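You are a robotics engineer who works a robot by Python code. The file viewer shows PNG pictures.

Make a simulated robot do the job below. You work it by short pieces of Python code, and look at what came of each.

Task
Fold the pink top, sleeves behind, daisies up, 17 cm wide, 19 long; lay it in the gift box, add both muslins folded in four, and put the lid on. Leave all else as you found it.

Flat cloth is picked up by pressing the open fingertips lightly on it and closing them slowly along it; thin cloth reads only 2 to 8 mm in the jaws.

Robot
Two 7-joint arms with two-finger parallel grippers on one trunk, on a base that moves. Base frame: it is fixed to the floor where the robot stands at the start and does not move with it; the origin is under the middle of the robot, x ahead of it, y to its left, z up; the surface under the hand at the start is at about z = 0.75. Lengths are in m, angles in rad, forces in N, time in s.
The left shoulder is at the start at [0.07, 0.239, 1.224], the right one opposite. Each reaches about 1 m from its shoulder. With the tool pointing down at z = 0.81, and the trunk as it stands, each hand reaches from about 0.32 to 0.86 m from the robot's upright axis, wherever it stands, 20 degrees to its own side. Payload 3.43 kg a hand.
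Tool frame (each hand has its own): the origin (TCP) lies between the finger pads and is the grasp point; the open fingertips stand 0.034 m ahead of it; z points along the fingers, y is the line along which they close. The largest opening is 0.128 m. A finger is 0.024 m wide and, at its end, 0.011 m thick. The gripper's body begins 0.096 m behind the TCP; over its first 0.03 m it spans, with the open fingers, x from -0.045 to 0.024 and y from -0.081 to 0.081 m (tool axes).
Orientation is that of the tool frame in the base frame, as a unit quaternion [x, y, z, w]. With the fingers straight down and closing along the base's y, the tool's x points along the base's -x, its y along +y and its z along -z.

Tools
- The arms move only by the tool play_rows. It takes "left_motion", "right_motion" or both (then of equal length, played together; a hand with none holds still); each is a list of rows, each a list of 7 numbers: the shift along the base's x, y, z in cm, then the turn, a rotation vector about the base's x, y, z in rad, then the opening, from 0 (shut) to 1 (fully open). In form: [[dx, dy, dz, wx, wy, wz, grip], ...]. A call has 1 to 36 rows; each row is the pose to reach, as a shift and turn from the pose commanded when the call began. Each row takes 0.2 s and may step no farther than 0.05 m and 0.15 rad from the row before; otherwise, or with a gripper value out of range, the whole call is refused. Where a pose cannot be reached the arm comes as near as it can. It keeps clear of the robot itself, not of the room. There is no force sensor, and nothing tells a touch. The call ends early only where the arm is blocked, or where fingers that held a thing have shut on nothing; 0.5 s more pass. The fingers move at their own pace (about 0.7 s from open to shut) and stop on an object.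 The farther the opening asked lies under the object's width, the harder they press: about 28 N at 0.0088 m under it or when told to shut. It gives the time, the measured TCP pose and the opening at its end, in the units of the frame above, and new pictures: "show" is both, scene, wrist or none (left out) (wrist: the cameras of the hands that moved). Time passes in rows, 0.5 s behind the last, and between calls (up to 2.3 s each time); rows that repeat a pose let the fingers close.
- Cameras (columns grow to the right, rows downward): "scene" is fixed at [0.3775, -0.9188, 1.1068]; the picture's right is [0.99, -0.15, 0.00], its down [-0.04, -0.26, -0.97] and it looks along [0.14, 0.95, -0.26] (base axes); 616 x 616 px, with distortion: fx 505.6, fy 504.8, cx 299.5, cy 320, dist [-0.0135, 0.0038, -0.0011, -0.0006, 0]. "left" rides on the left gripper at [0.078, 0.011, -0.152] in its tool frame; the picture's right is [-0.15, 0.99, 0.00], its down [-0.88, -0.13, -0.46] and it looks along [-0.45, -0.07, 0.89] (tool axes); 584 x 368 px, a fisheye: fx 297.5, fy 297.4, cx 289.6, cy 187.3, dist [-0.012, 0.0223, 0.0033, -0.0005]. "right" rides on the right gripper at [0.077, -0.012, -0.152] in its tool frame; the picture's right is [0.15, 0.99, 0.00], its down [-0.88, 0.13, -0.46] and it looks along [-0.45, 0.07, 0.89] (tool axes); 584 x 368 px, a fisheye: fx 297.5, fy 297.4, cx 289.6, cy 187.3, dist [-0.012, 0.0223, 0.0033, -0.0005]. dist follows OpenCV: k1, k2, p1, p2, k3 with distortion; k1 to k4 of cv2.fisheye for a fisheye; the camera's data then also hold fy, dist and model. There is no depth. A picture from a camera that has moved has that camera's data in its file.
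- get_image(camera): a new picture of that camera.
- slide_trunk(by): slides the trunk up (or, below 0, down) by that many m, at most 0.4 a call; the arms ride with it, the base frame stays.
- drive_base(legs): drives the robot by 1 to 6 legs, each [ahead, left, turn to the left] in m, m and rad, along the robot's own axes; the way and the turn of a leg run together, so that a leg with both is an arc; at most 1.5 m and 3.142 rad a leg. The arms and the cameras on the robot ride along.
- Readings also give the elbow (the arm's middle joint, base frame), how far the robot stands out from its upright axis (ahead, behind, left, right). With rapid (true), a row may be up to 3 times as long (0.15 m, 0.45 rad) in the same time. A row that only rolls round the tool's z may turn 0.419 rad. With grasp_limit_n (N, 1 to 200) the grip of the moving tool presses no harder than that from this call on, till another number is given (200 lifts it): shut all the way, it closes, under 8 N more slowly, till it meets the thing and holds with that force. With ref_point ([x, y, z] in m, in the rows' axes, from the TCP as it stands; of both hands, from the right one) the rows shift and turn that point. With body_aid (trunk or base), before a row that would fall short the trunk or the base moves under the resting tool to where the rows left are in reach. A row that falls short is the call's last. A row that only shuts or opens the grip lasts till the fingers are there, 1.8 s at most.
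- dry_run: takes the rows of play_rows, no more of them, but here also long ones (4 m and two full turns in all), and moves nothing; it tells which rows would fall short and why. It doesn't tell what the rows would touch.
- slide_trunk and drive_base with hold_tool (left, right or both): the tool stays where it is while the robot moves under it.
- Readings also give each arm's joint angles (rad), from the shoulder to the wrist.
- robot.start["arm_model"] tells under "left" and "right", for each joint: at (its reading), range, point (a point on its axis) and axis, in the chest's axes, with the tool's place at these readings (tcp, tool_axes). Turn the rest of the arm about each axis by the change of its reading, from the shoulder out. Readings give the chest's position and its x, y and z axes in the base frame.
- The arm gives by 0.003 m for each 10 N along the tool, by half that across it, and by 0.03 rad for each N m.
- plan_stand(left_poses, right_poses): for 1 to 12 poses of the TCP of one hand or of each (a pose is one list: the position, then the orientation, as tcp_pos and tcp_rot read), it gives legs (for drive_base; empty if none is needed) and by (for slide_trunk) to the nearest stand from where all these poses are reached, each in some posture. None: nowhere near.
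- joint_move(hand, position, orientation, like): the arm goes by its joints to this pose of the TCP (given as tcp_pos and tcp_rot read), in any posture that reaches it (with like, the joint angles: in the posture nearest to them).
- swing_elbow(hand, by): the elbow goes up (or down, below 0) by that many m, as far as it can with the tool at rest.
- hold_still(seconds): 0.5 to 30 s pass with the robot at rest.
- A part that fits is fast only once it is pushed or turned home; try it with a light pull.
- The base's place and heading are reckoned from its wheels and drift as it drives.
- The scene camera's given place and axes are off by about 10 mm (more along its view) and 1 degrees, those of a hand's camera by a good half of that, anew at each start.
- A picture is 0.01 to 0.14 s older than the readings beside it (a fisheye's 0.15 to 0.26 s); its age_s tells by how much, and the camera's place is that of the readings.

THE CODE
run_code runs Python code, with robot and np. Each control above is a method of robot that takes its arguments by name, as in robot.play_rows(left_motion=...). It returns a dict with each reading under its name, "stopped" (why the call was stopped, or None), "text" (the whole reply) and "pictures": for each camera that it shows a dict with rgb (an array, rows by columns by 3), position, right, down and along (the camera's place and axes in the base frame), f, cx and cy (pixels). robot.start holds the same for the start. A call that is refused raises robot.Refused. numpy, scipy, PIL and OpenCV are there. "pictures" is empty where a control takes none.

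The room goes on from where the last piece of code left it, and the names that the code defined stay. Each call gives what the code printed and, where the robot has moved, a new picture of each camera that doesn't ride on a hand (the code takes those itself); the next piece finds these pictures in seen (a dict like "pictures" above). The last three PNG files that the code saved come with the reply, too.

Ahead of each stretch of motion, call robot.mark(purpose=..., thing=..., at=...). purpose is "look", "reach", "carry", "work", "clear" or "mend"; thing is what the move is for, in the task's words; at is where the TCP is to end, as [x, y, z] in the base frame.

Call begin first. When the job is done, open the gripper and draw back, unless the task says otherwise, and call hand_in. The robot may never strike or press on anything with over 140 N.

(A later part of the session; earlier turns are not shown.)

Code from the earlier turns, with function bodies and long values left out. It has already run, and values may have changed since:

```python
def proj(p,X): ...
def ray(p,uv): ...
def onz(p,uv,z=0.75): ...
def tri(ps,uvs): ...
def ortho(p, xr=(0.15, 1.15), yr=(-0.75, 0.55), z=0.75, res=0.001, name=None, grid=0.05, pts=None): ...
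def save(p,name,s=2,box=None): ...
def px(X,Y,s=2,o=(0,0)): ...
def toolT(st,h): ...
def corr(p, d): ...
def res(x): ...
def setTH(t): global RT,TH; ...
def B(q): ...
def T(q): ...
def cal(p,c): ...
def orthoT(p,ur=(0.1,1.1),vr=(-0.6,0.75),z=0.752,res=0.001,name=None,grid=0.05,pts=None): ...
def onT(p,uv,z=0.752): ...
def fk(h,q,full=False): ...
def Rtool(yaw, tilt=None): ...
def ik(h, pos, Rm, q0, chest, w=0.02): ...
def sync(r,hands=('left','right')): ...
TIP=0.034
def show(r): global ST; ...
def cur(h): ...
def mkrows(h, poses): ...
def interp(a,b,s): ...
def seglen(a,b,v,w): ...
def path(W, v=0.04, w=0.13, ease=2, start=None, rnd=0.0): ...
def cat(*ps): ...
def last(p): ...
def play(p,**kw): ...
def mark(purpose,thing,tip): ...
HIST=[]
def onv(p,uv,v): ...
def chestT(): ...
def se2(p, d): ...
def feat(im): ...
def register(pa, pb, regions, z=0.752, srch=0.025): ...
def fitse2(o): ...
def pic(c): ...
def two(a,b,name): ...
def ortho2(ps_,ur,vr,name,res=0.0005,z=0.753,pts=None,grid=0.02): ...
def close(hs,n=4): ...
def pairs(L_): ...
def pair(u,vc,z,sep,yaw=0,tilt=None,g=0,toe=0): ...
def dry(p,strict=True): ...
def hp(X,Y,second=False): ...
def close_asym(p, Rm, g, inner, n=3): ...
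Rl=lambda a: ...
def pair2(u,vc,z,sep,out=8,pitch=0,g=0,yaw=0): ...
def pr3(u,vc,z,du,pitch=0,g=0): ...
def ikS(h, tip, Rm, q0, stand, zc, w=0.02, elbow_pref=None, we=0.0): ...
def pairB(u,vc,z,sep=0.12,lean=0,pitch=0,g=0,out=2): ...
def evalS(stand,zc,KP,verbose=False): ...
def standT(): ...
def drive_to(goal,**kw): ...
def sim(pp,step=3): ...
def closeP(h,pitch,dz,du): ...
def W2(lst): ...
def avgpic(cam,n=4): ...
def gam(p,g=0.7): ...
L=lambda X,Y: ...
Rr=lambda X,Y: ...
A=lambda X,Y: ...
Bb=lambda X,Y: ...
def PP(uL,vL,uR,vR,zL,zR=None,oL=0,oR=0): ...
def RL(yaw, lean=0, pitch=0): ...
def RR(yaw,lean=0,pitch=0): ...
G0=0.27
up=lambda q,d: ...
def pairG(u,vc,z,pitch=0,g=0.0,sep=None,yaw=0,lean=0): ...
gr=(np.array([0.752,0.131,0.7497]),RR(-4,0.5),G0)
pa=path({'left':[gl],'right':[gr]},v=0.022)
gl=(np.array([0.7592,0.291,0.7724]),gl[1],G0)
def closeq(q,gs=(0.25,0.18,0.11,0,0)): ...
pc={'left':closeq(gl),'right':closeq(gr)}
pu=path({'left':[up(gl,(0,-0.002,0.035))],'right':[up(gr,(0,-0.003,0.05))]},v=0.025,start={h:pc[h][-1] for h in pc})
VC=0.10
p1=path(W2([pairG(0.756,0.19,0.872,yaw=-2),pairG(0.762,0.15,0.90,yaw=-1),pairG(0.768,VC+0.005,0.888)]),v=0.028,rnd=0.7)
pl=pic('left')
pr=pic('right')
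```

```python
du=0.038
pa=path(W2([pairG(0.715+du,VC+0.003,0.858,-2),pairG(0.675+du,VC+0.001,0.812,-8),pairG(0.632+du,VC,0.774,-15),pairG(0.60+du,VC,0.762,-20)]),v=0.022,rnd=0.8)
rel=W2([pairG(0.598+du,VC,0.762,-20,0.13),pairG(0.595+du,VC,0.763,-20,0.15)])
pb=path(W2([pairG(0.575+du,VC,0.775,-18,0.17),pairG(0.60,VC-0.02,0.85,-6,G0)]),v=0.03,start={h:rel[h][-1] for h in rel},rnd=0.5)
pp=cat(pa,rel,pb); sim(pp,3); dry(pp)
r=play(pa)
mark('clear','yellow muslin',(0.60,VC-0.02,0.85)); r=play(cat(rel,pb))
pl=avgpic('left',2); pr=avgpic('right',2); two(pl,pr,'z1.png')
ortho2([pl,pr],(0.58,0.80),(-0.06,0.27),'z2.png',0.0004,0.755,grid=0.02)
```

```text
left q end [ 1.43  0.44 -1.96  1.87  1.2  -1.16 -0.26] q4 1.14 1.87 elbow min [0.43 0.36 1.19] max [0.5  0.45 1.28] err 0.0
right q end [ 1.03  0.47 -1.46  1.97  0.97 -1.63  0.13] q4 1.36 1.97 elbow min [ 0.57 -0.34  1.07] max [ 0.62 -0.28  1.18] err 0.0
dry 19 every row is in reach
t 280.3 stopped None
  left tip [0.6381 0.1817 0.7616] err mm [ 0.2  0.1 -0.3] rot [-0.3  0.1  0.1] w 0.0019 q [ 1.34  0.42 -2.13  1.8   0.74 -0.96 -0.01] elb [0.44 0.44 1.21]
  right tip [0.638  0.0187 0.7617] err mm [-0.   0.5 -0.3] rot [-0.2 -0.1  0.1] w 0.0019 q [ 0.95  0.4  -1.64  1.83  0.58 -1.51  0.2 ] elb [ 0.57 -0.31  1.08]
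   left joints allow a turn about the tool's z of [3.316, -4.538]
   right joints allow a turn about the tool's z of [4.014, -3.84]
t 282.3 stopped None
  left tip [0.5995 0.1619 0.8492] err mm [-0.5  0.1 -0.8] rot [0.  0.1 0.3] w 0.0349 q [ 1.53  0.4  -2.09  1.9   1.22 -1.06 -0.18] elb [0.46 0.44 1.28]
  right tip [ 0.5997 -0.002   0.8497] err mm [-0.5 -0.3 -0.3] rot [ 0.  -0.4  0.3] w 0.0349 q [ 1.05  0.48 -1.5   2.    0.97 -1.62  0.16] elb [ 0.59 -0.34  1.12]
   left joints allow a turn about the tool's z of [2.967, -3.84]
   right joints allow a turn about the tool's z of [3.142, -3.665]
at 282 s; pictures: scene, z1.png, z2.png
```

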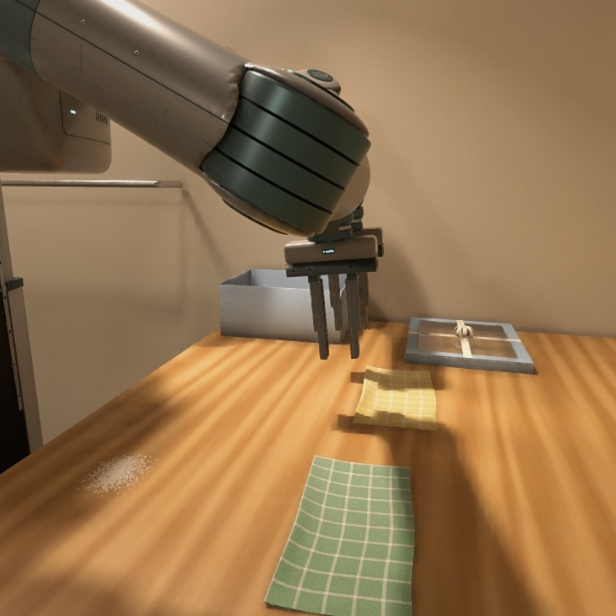

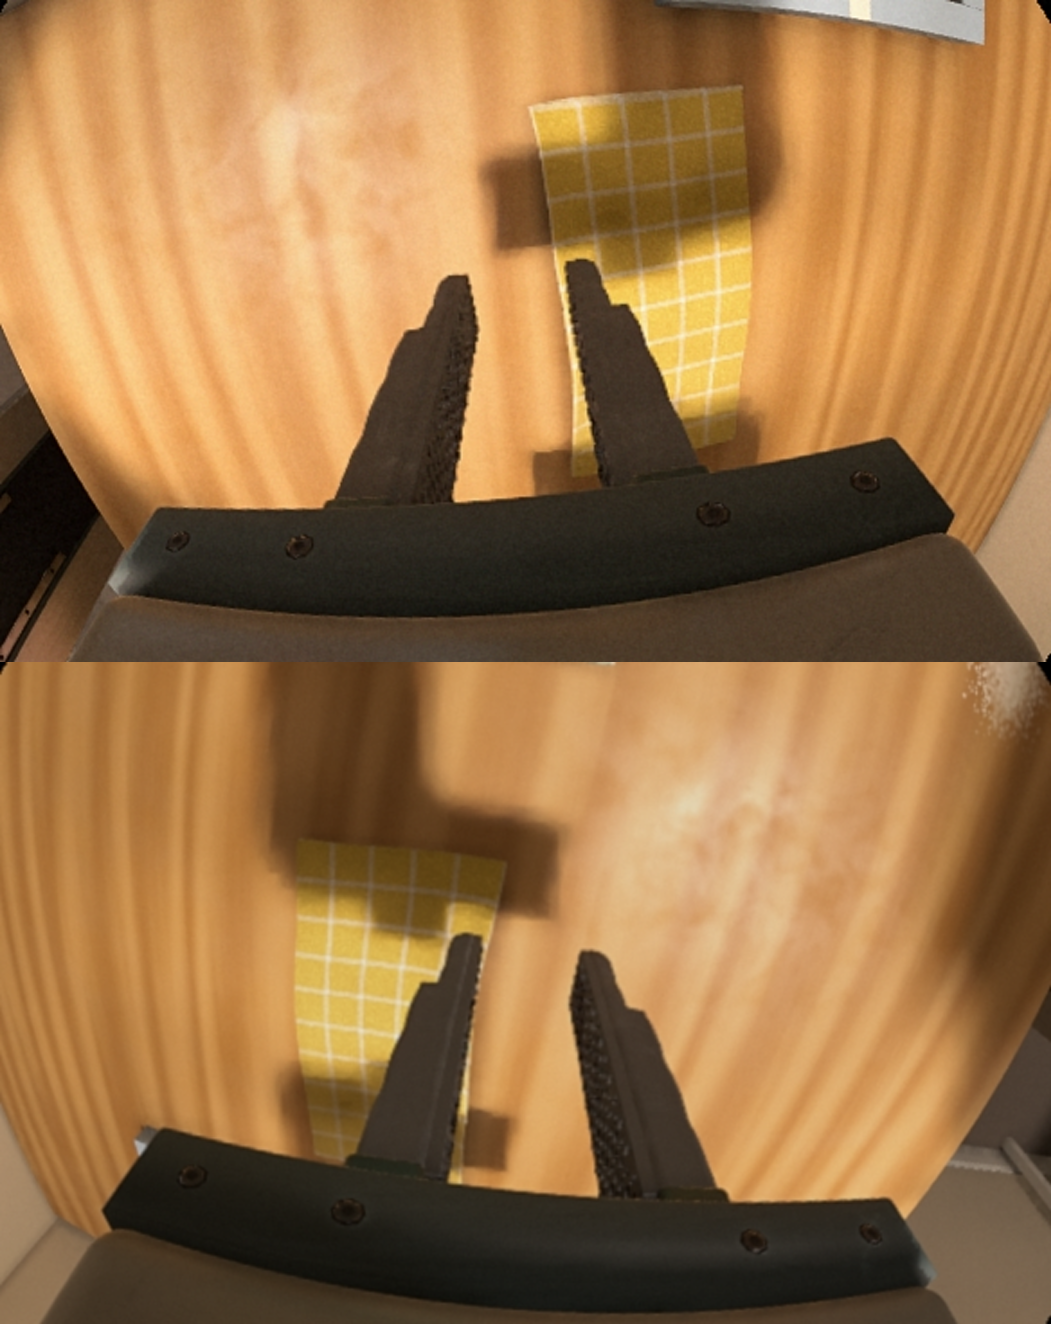

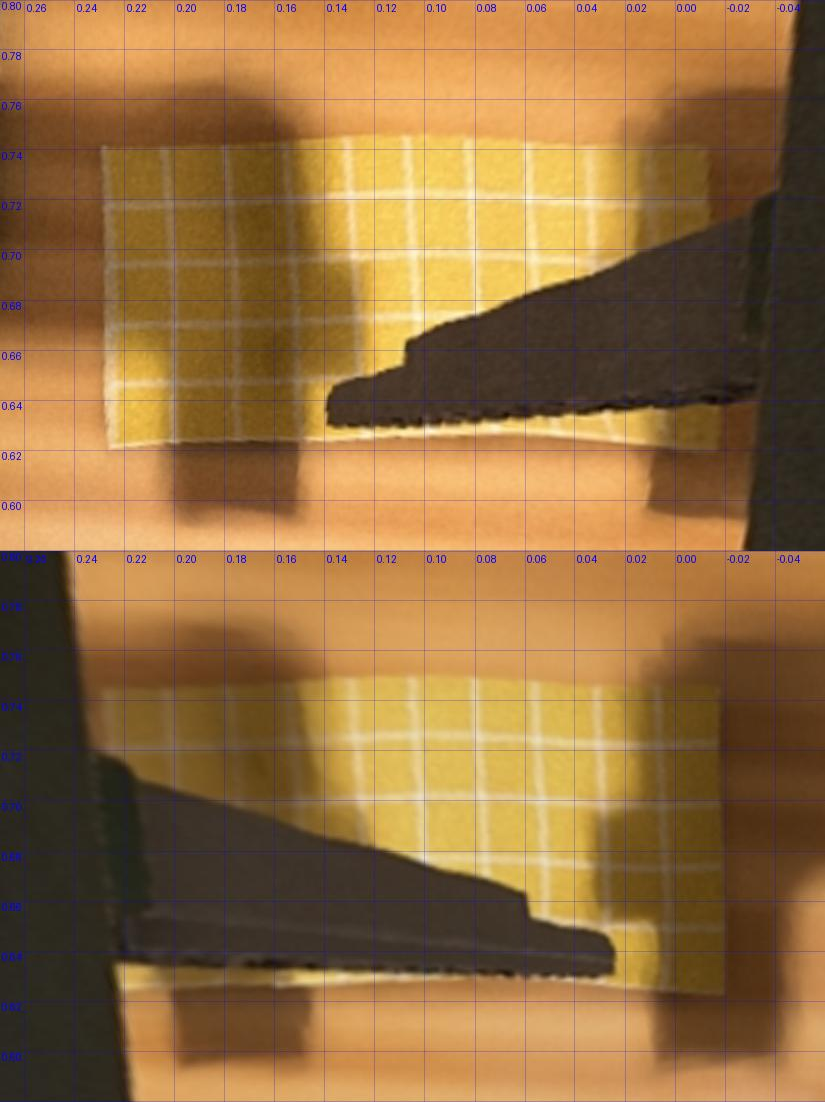

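```python
print('near edge',[onT(pl,hp(X,Y,False),0.75)[0].round(3) for X,Y in [(5,330),(60,450),(120,545)]],[onT(pr,hp(X,Y,True),0.75)[0].round(3) for X,Y in [(1030,1030),(968,1145),(945,1185)]])
old=[x for x in HIST if x[0]=='right' and abs(x[2]['time']-265.4)<0.3][-1]; po=cal(old[1],'right')
print('green corners',[onT(po,hp(X,Y,True),0.755)[0].round(4) for X,Y in [(453,846),(634,964),(866,665),(567,664)]])
hr=(np.array([0.648,-0.262,0.80]),Rtool(0),G0)
hl=(np.array([0.435,0.012,0.90]),Rtool(-92),G0)
pp=path({'left':[(np.array([0.52,0.09,0.885]),Rtool(-91),G0),hl],'right':[(np.array([0.63,-0.17,0.85]),Rtool(35),G0),hr]},v=0.045,w=0.145,rnd=1.0)
sim(pp,2); dry(pp)
```

```text
near edge [array([0.218, 0.171, 0.75 ]), array([0.209, 0.061, 0.75 ]), array([ 0.206, -0.049,  0.75 ])] [array([0.217, 0.008, 0.75 ]), array([0.211, 0.12 , 0.75 ]), array([0.205, 0.167, 0.75 ])]
green corners [array([ 0.7096, -0.13  ,  0.755 ]), array([ 0.5866, -0.133 ,  0.755 ]), array([ 0.5893, -0.3565,  0.755 ]), array([ 0.7146, -0.2469,  0.755 ])]
left q end [ 1.52  0.11 -2.    2.21  1.26 -1.26  0.31] q4 1.88 2.21 elbow min [0.46 0.32 1.28] max [0.51 0.43 1.3 ] err 0.0
right q end [ 0.75  0.99 -1.19  1.92  1.06 -1.42  1.13] q4 1.92 2.02 elbow min [ 0.48 -0.55  1.12] max [ 0.59 -0.35  1.14] err 0.0
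dry 13 every row is in reach
at 282 s; pictures: scene
```

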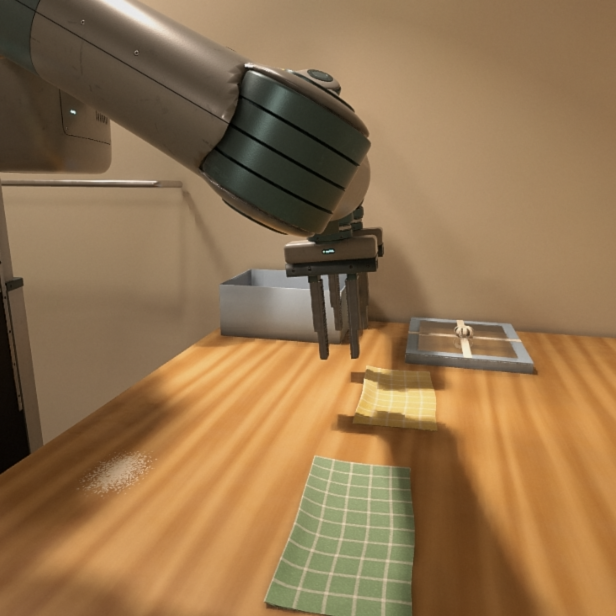

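```python
hr=(np.array([0.651,-0.254,0.80]),Rtool(1),G0)
pp=path({'left':[(np.array([0.52,0.09,0.885]),Rtool(-91),G0),hl],'right':[(np.array([0.63,-0.17,0.85]),Rtool(35),G0),hr]},v=0.045,w=0.145,rnd=1.0)
mark('reach','green muslin',(0.651,-0.254,0.752)); r=play(pp)
pl=avgpic('left',2); pr=avgpic('right',2); two(pl,pr,'z1.png')
orthoT(pr,(0.56,0.76),(-0.41,-0.10),0.754,0.0003,'z2.png',0.02,None)
```

```text
t 285.5 stopped None
  left tip [0.435  0.0117 0.8998] err mm [ 0.1 -0.2 -0.2] rot [-0.1  0.1 -0.1] w 0.0349 q [ 1.52  0.1  -2.    2.22  1.25 -1.26  0.34] elb [0.52 0.32 1.28]
  right tip [ 0.6516 -0.2548  0.7999] err mm [ 0.7 -0.7 -0.1] rot [-0.2  0.1  0.1] w 0.0349 q [ 0.76  0.97 -1.18  1.93  1.05 -1.44  1.12] elb [ 0.48 -0.54  1.13]
   left joints allow a turn about the tool's z of [3.665, -2.967]
   right joints allow a turn about the tool's z of [2.443, -4.189]
at 285 s; pictures: scene, z1.png, z2.png
```

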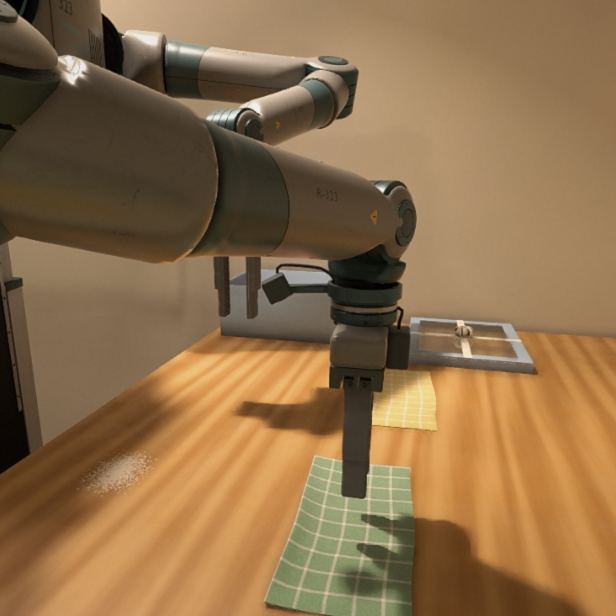

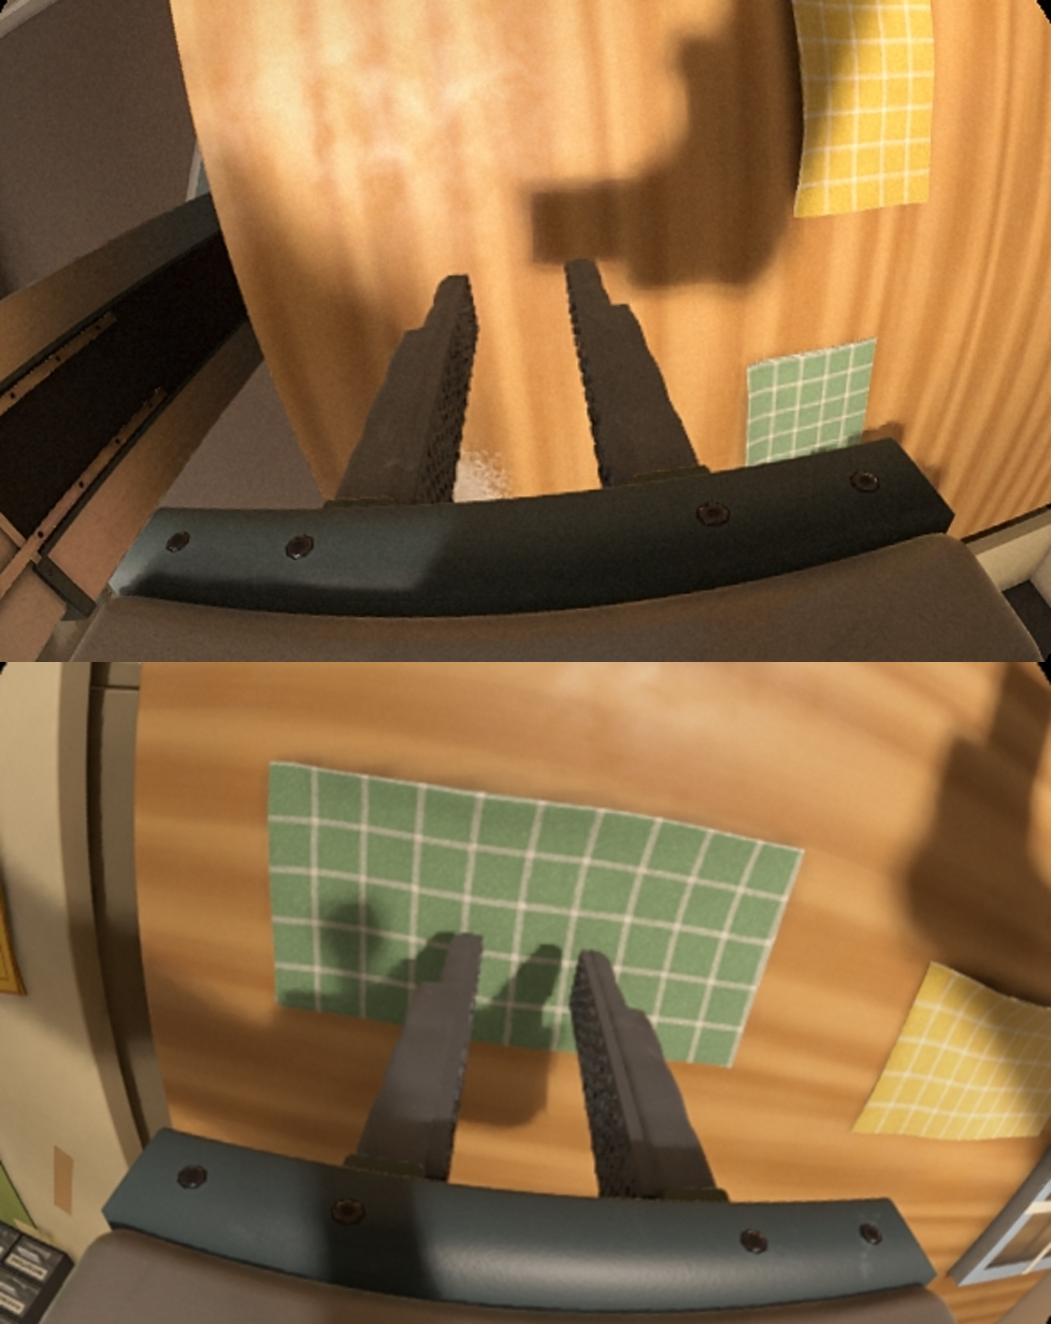

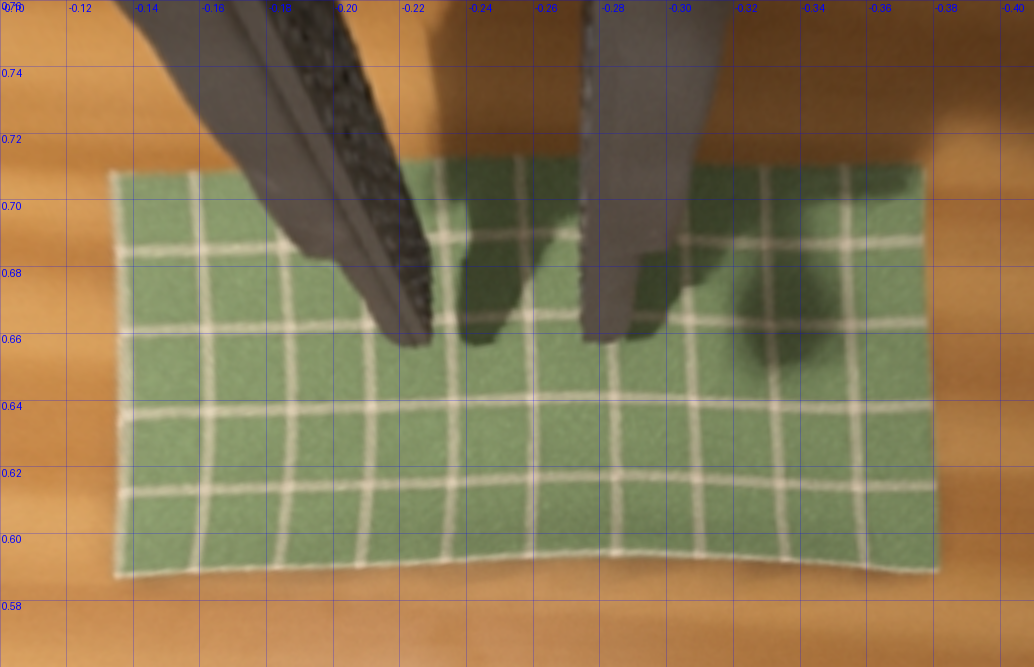

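```python
gr=(np.array([0.652,-0.2572,0.7503]),Rtool(1),0.31)
pa=path({'right':[gr]},v=0.022); dry(pa); r=play(pa)
pc={'right':closeq(gr,(0.25,0.18,0.11,0,0))}
mark('work','green muslin',(0.66,-0.24,0.90))
pu=path({'right':[up(gr,(0,0,0.05))]},v=0.022,start={'right':pc['right'][-1]})
r=play(cat(pc,pu))
pl=avgpic('left',2); pr=avgpic('right',2); two(pl,pr,'z1.png')
```

```text
dry 5 every row is in reach
t 286.8 stopped None
  left tip [0.435  0.0115 0.8997] err mm [ 0.1 -0.5 -0.3] rot [-0.1  0.1 -0.1] w 0.0349 q [ 1.52  0.1  -2.    2.22  1.25 -1.26  0.34] elb [0.52 0.32 1.28]
  right tip [ 0.6519 -0.2583  0.7513] err mm [ 0. -1.  1.] rot [-0.2  0.2  0.2] w 0.0378 q [ 0.71  0.94 -1.22  1.83  1.   -1.35  1.09] elb [ 0.48 -0.53  1.12]
   right joints allow a turn about the tool's z of [3.316, -4.189]
t 289.7 stopped None
  left tip [0.4351 0.0114 0.8996] err mm [ 0.2 -0.5 -0.4] rot [-0.1  0.1 -0.1] w 0.0349 q [ 1.52  0.1  -2.    2.22  1.25 -1.26  0.34] elb [0.52 0.32 1.28]
  right tip [ 0.6519 -0.2578  0.7997] err mm [ 0.  -0.7 -0.6] rot [0.1 0.2 0.2] w 0.0019 q [ 0.76  0.98 -1.18  1.93  1.06 -1.43  1.11] elb [ 0.48 -0.54  1.14]
   right joints allow a turn about the tool's z of [2.443, -4.189]
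at 290 s; pictures: scene, z1.png
```

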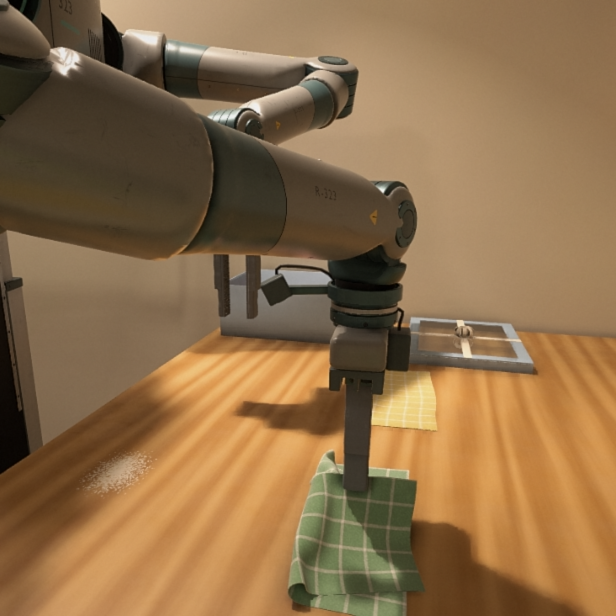

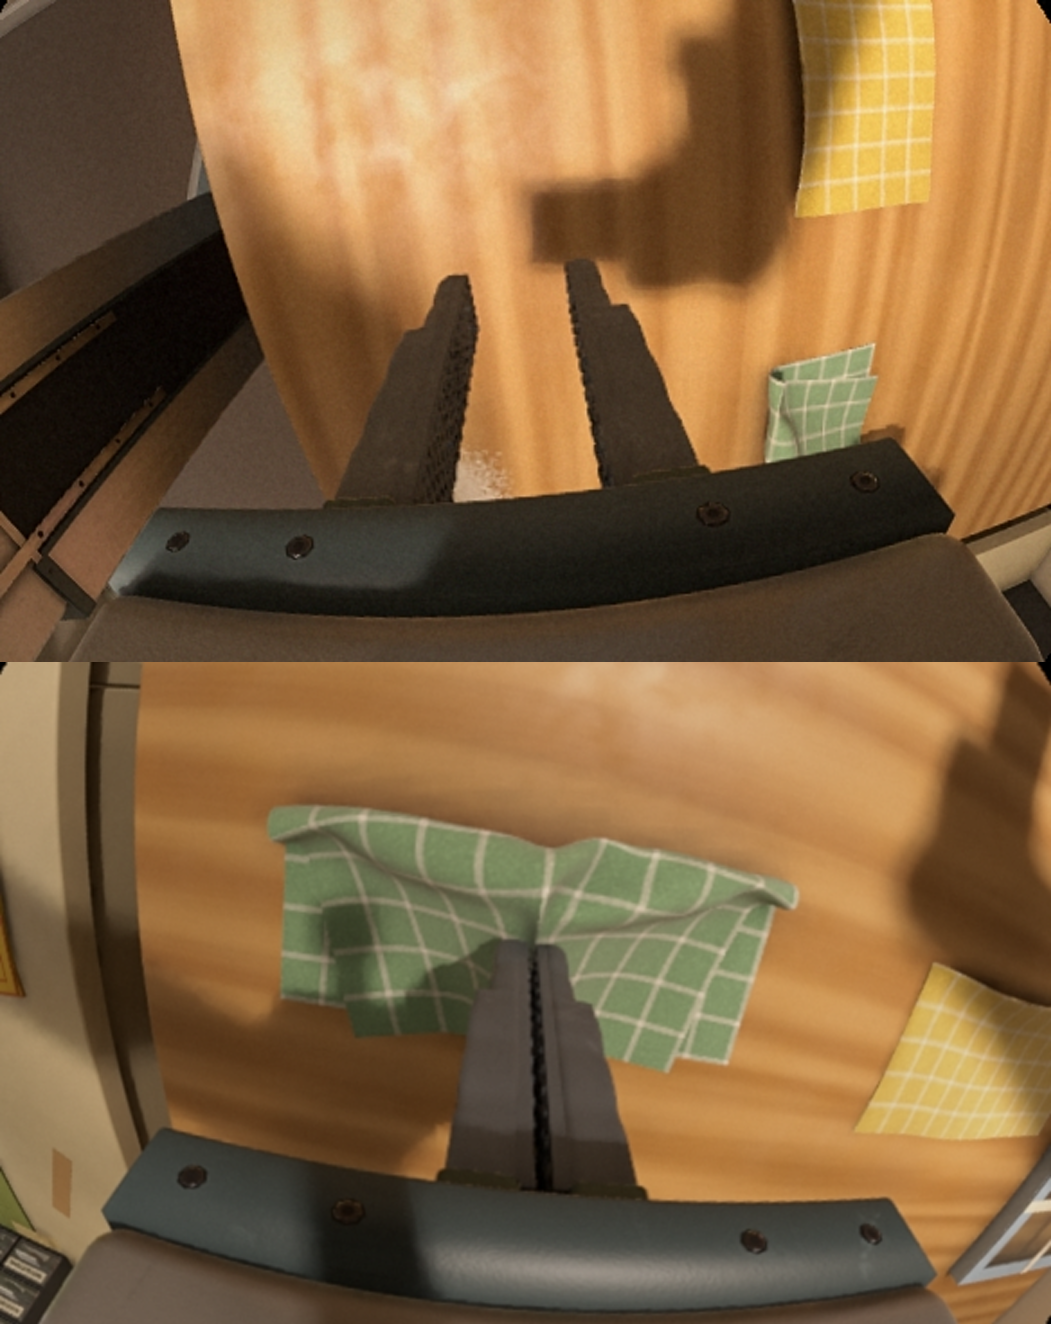

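```python
seen_t=set()
for i,(c,p,st) in enumerate(HIST):
    t=st['time']
    if t in seen_t: continue
    seen_t.add(t)
    o=[]
    for h in ('left','right'):
        tc,Rm=toolT(st,h); tp=T(tc+Rm[:,2]*TIP); o.append((tp.round(4).tolist(),st[h+'_gripper_width']))
    if min(o[0][1],o[1][1])<0.02 or min(o[0][0][2],o[1][0][2])<0.765: print(i,t,o)
```

```text
8 17.0 [([0.5942, 0.0629, 0.7527], 0.0351), ([0.5838, -0.1874, 0.7517], 0.0351)]
11 25.2 [([0.5643, 0.0671, 0.8008], 0.0057), ([0.554, -0.1833, 0.7997], 0.0038)]
14 29.2 [([0.4489, 0.1696, 1.1368], 0.0055), ([0.4499, -0.0885, 1.1351], 0.0036)]
17 41.5 [([0.2886, 0.169, 0.7666], 0.0055), ([0.2899, -0.0886, 0.7659], 0.0036)]
20 44.7 [([0.2471, 0.1691, 0.7638], 0.0055), ([0.247, -0.0887, 0.7633], 0.0036)]
23 54.3 [([0.3255, 0.1639, 0.7636], 0.0038), ([0.3252, -0.0943, 0.7627], 0.0034)]
32 64.0 [([0.5821, 0.0445, 0.7526], 0.1004), ([0.2402, 0.0427, 0.7571], 0.1243)]
38 68.0 [([0.5779, 0.2031, 0.7527], 0.0357), ([0.342, 0.1984, 0.7531], 0.0357)]
40 76.4 [([0.5774, 0.1881, 0.7768], 0.0036), ([0.3423, 0.1848, 0.7767], 0.0023)]
43 78.8 [([0.5772, 0.0656, 0.7673], 0.0036), ([0.3423, 0.0754, 0.7674], 0.0023)]
46 81.1 [([0.5852, 0.1724, 0.7767], 0.0294), ([0.3425, 0.0761, 0.7601], 0.0023)]
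49 85.7 [([0.583, 0.112, 0.7659], 0.0023), ([0.3422, 0.0658, 0.7641], 0.0023)]
55 99.8 [([0.362, -0.1052, 0.7845], 0.0042), ([0.553, -0.1256, 0.7895], 0.0034)]
58 103.5 [([0.3614, 0.0556, 0.782], 0.0042), ([0.5581, 0.052, 0.779], 0.0034)]
61 106.3 [([0.3618, 0.0565, 0.7675], 0.0042), ([0.5632, -0.0278, 0.7895], 0.0283)]
64 114.8 [([0.3617, 0.0567, 0.7677], 0.0042), ([0.5479, 0.0104, 0.767], 0.0029)]
70 124.9 [([0.2824, 0.0983, 0.7997], 0.0017), ([0.2828, -0.0108, 0.7995], 0.0)]
73 126.9 [([0.2705, 0.1005, 0.7577], 0.0017), ([0.2664, -0.0042, 0.7529], 0.0378)]
74 134.7 [([0.2809, 0.0994, 0.7963], 0.0017), ([0.289, -0.0058, 0.794], 0.004)]
80 152.1 [([0.4546, 0.1274, 0.7558], 0.004), ([0.5528, -0.0232, 0.754], 0.0036)]
82 154.4 [([0.4546, 0.101, 0.7723], 0.004), ([0.5522, 0.0076, 0.7666], 0.0036)]
88 168.1 [([0.2847, 0.1053, 0.7973], 0.0032), ([0.291, -0.0021, 0.7966], 0.0063)]
91 172.2 [([0.5929, 0.1099, 0.7918], 0.0032), ([0.5877, 0.0015, 0.7903], 0.0063)]
102 187.5 [([0.4627, 0.1263, 0.7614], 0.0437), ([0.4638, 0.0005, 0.7579], 0.043)]
105 193.0 [([0.484, 0.1276, 0.8097], 0.0105), ([0.4845, 0.0019, 0.8103], 0.0078)]
108 199.2 [([0.4791, 0.5489, 1.0702], 0.0105), ([0.4788, 0.4252, 1.0709], 0.0078)]
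111 202.5 [([0.4195, 0.5569, 1.1254], 0.0105), ([0.4189, 0.4333, 1.1259], 0.0078)]
114 210.8 [([0.4156, 0.567, 1.0184], 0.0105), ([0.4139, 0.4444, 1.0185], 0.0078)]
117 217.6 [([0.4768, 0.5483, 0.9287], 0.0105), ([0.4765, 0.4241, 0.9277], 0.0078)]
122 221.4 [([0.3459, 0.5559, 0.7858], 0.0105), ([0.3454, 0.4308, 0.784], 0.0078)]
142 230.9 [([0.3853, 0.3939, 0.7606], 0.0995), ([0.4704, 0.1193, 0.9299], 0.0359)]
144 232.8 [([0.3854, 0.4258, 0.759], 0.0995), ([0.4708, 0.119, 0.9297], 0.0359)]
161 255.9 [([0.739, -0.258, 0.7897], 0.0019), ([0.7302, -0.4342, 0.7892], 0.0019)]
165 257.9 [([0.7303, -0.177, 0.8877], 0.0019), ([0.7299, -0.3529, 0.8879], 0.0019)]
181 273.7 [([0.7598, 0.2889, 0.8069], 0.0019), ([0.7532, 0.1274, 0.7991], 0.0019)]
185 277.0 [([0.7678, 0.1873, 0.8876], 0.0019), ([0.768, 0.0229, 0.8874], 0.0019)]
195 289.7 [([0.4351, 0.0114, 0.8996], 0.0349), ([0.6519, -0.2578, 0.7997], 0.0019)]
at 290 s; pictures: none, as the robot has not moved
```

```python
R1=Rtool(1)
pa=path({'right':[(np.array([0.646,-0.2572,0.772]),R1,0.0),(np.array([0.652,-0.2572,0.7530]),R1,0.0)]},v=0.014,ease=1)
pb={'right':[(np.array([0.652,-0.2572,z]),R1,g) for z,g in [(0.7515,0.15),(0.7512,0.35),(0.7520,0.6),(0.7528,0.9)]]}
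pc=path({'right':[(np.array([0.652,-0.2572,0.815]),R1,0.9)]},v=0.03,ease=1,start={'right':pb['right'][-1]})
mark('mend','green muslin',(0.652,-0.257,0.752)); r=play(cat(pa,pb,pc))
pl=avgpic('left',2); pr=avgpic('right',2); two(pl,pr,'z1.png')
orthoT(pr,(0.56,0.76),(-0.41,-0.10),0.754,0.0003,'z2.png',0.02,None)
```

```text
t 298.3 stopped None
  left tip [0.4351 0.0114 0.8996] err mm [ 0.2 -0.5 -0.4] rot [-0.1  0.1 -0.1] w 0.0349 q [ 1.52  0.1  -2.    2.22  1.25 -1.26  0.34] elb [0.52 0.32 1.28]
  right tip [ 0.6522 -0.2577  0.8144] err mm [ 0.2 -0.6 -0.6] rot [0.2 0.  0.2] w 0.1155 q [ 0.78  1.   -1.18  1.95  1.08 -1.45  1.12] elb [ 0.48 -0.55  1.14]
   right joints allow a turn about the tool's z of [2.269, -4.189]
at 298 s; pictures: scene, z1.png, z2.png
```

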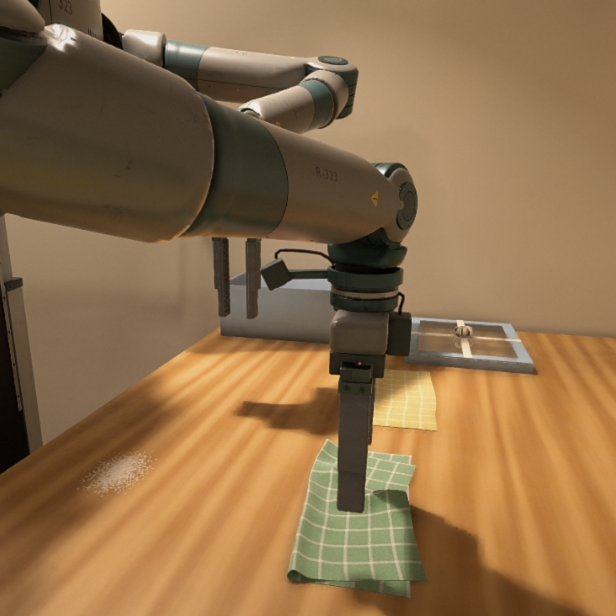

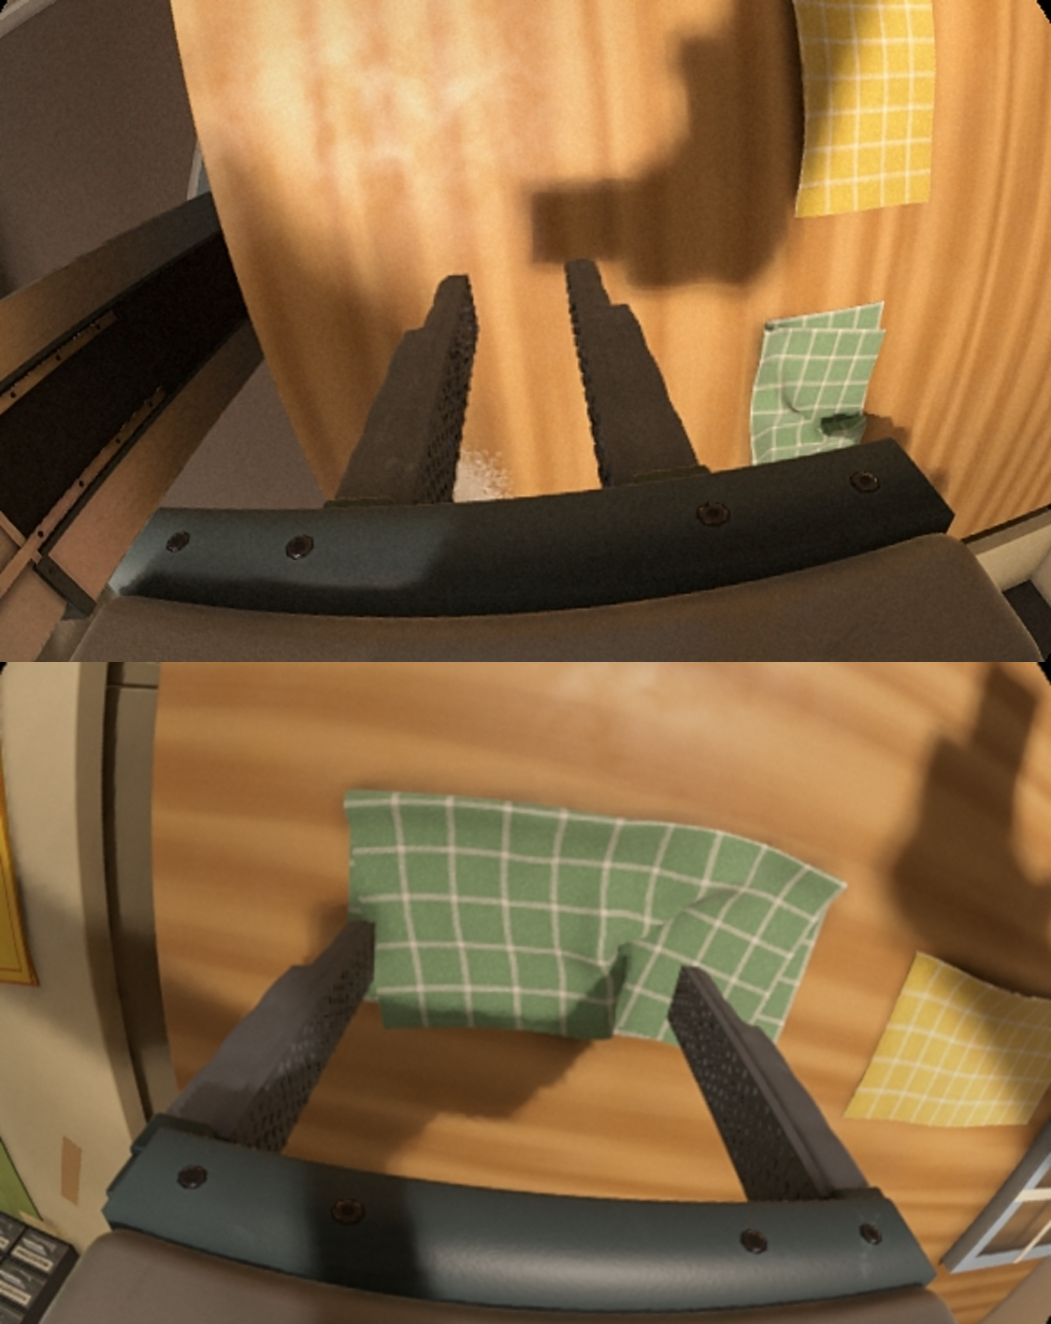

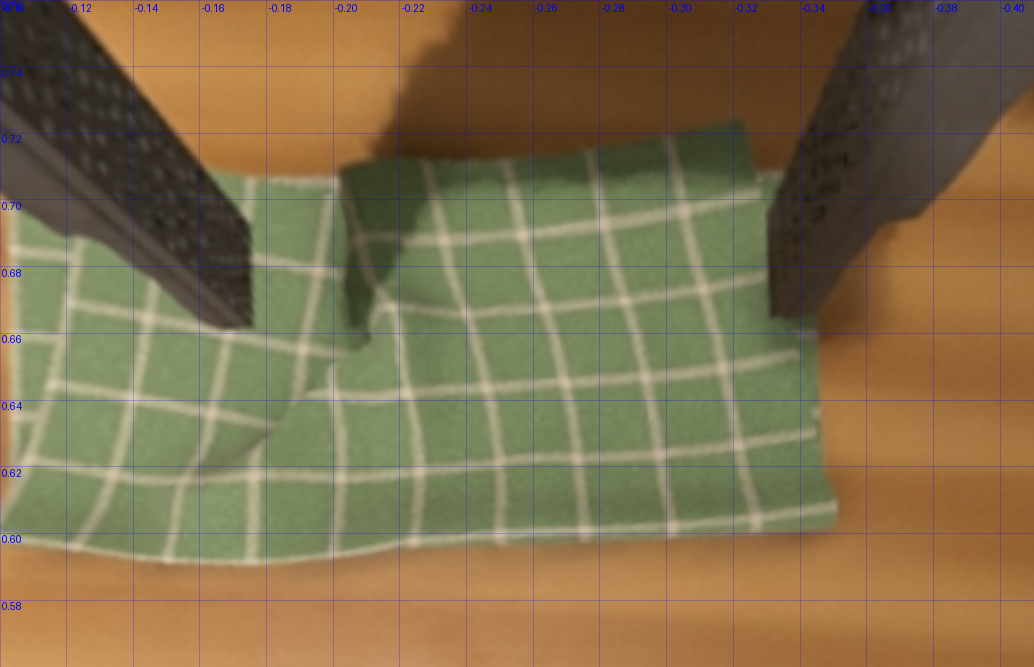

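```python
R1=Rtool(0)
pa=path({'right':[(np.array([0.682,-0.209,0.79]),R1,0.5),(np.array([0.686,-0.206,0.7497]),R1,0.5)]},v=0.025,rnd=0.6)
r=play(pa)
pr=pic('right'); save(pr,'z1.png',2)
```

```text
t 300.2 stopped None
  left tip [0.4346 0.0113 0.8997] err mm [-0.3 -0.6 -0.3] rot [-0.1  0.1 -0.1] w 0.0349 q [ 1.52  0.1  -2.    2.22  1.25 -1.26  0.34] elb [0.52 0.32 1.28]
  right tip [ 0.6867 -0.2051  0.7514] err mm [0.7 0.9 1.7] rot [-0.1 -0.   0.3] w 0.0645 q [ 0.76  0.8  -1.21  1.72  1.   -1.4   1.09] elb [ 0.51 -0.49  1.1 ]
   right joints allow a turn about the tool's z of [3.142, -4.363]
at 300 s; pictures: scene, z1.png
```

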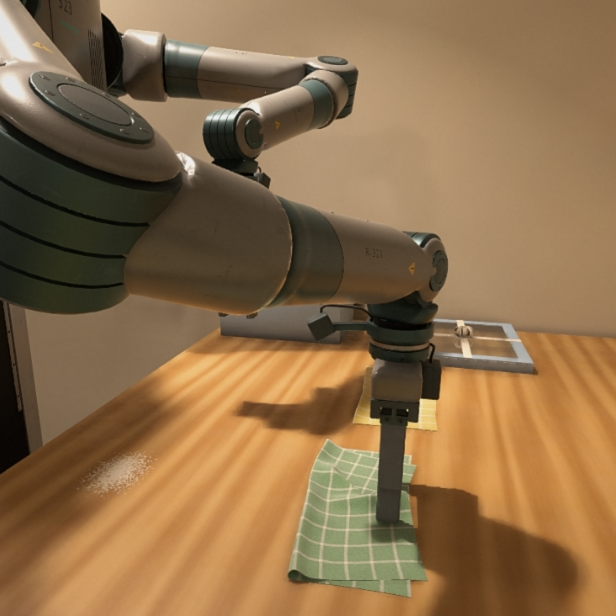

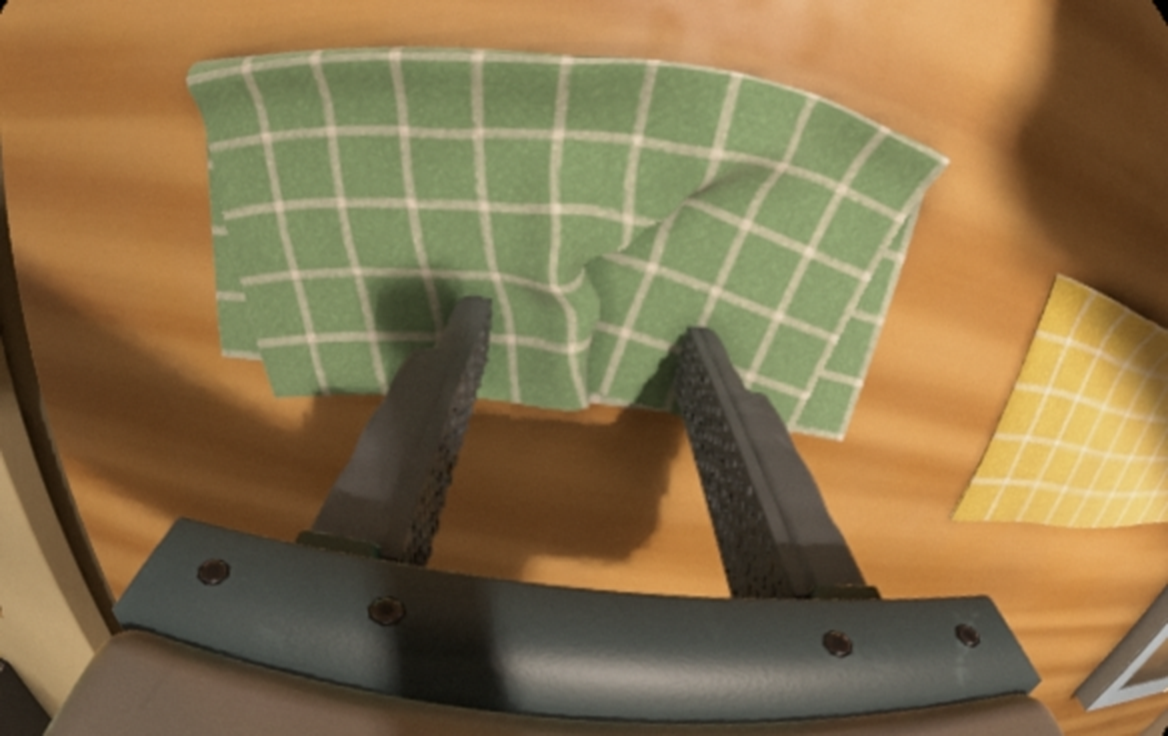

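```python
q=cur('right')
r=play({'right':[(q[0],q[1],0.63),(q[0],q[1],0.76)]})
pr=pic('right'); save(pr,'z1.png',2)
orthoT(pr,(0.56,0.76),(-0.38,-0.07),0.754,0.0003,'z2.png',0.02,None)
```

```text
t 301.2 stopped None
  left tip [0.4351 0.0116 0.8996] err mm [ 0.1 -0.3 -0.4] rot [-0.1  0.1 -0.1] w 0.0349 q [ 1.52  0.1  -2.    2.22  1.25 -1.26  0.34] elb [0.52 0.32 1.28]
  right tip [ 0.6872 -0.205   0.7514] err mm [1.1 0.9 1.7] rot [ 0.2 -0.2  0.4] w 0.097 q [ 0.76  0.81 -1.21  1.72  1.   -1.4   1.09] elb [ 0.51 -0.49  1.1 ]
   right joints allow a turn about the tool's z of [3.142, -4.363]
at 301 s; pictures: scene, z1.png, z2.png
```

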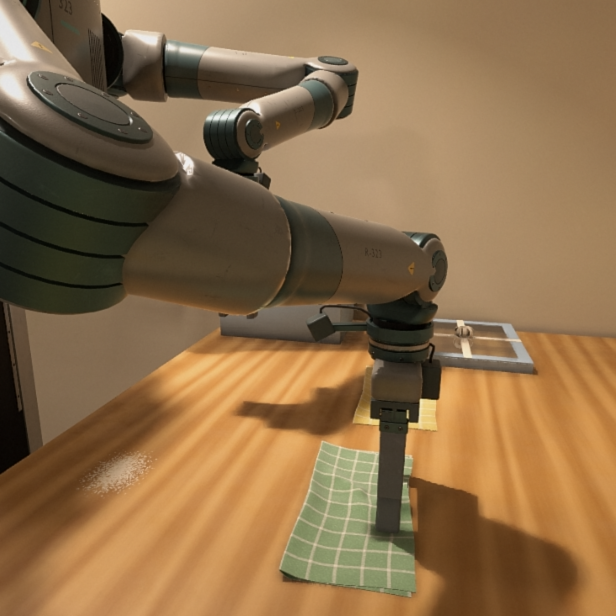

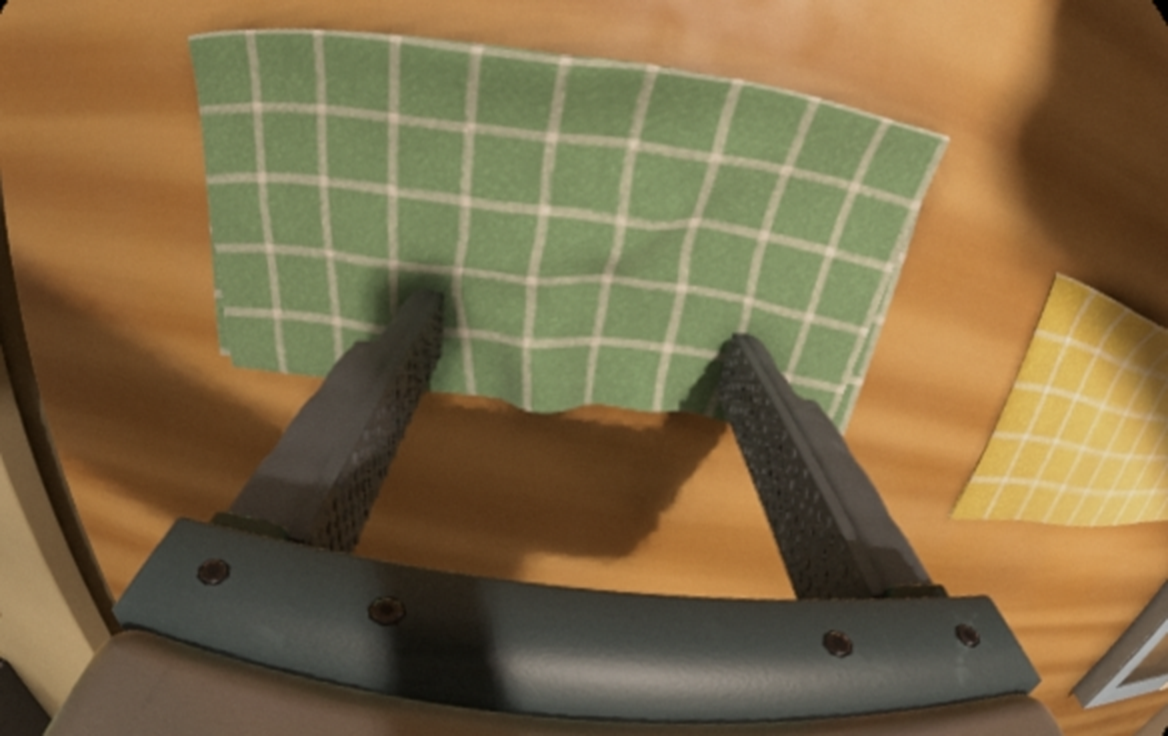

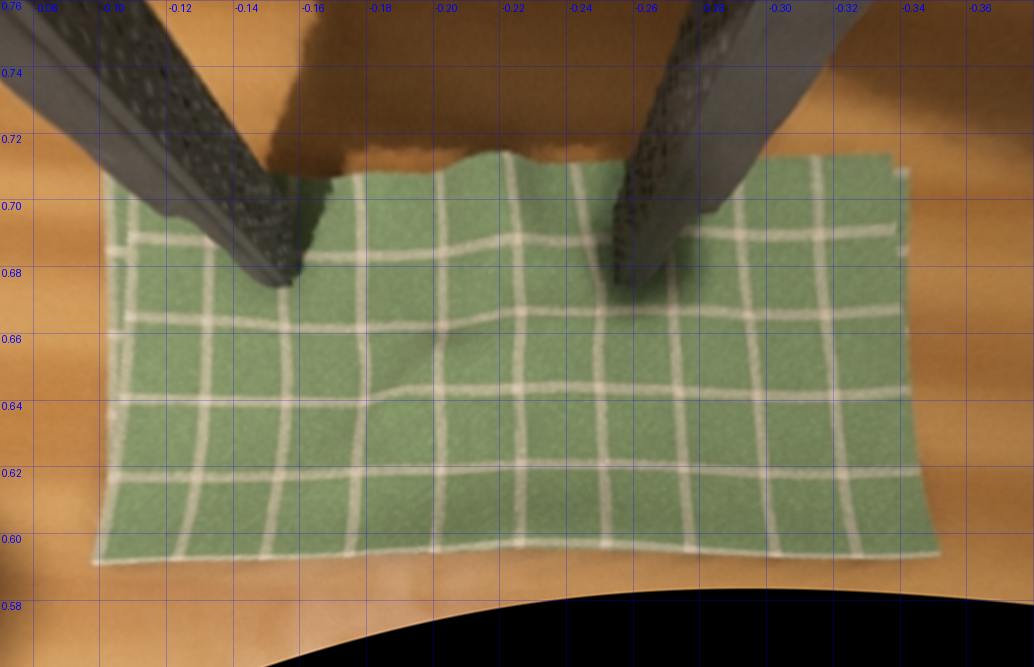

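```python
q=cur('right')
s1=(q[0]+[0,-0.0035,0],q[1],0.79)
Rs=Rtool(0,[-1.0,0,0])   # +v finger a little lower
print('finger heights',[(Rs[:,1]*s*0.02).round(4) for s in (1,-1)])
pa={'right':[s1]}
pb=path({'right':[(s1[0]+[0,0,0.022],q[1],0.79),(np.array([0.665,-0.15,0.782]),Rs,0.3),(np.array([0.652,-0.119,0.768]),Rs,0.22)]},v=0.03,start={'right':s1},rnd=0.5)
r=play(pa)
mark('reach','green muslin',(0.652,-0.119,0.751)); r=play(pb)
pr=avgpic('right',3); save(pr,'z1.png',2)
orthoT(pr,(0.58,0.73),(-0.19,-0.06),0.7515,0.00015,'z2.png',0.01,None)
```

```text
finger heights [array([ 0.    ,  0.02  , -0.0003]), array([-0.    , -0.02  ,  0.0003])]
t 302.0 stopped None
  left tip [0.435  0.0116 0.8997] err mm [ 0.  -0.4 -0.3] rot [-0.1  0.1 -0.1] w 0.0349 q [ 1.52  0.1  -2.    2.22  1.25 -1.26  0.34] elb [0.52 0.32 1.28]
  right tip [ 0.6877 -0.2075  0.7514] err mm [1.8 2.  1.7] rot [0.1 0.1 0. ] w 0.1008 q [ 0.76  0.81 -1.2   1.72  1.   -1.4   1.09] elb [ 0.51 -0.49  1.1 ]
   right joints allow a turn about the tool's z of [3.142, -4.189]
t 304.0 stopped None
  left tip [0.4352 0.0113 0.8996] err mm [ 0.2 -0.6 -0.4] rot [-0.1  0.1 -0.1] w 0.0349 q [ 1.52  0.1  -2.    2.22  1.25 -1.26  0.34] elb [0.52 0.32 1.28]
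  right tip [ 0.6523 -0.119   0.7673] err mm [ 0.3 -0.  -0.7] rot [ 0.1  0.  -0.1] w 0.0279 q [ 0.79  0.66 -1.24  1.8   0.94 -1.54  1.29] elb [ 0.53 -0.43  1.08]
   right joints allow a turn about the tool's z of [2.269, -4.538]
at 304 s; pictures: scene, z1.png, z2.png
```

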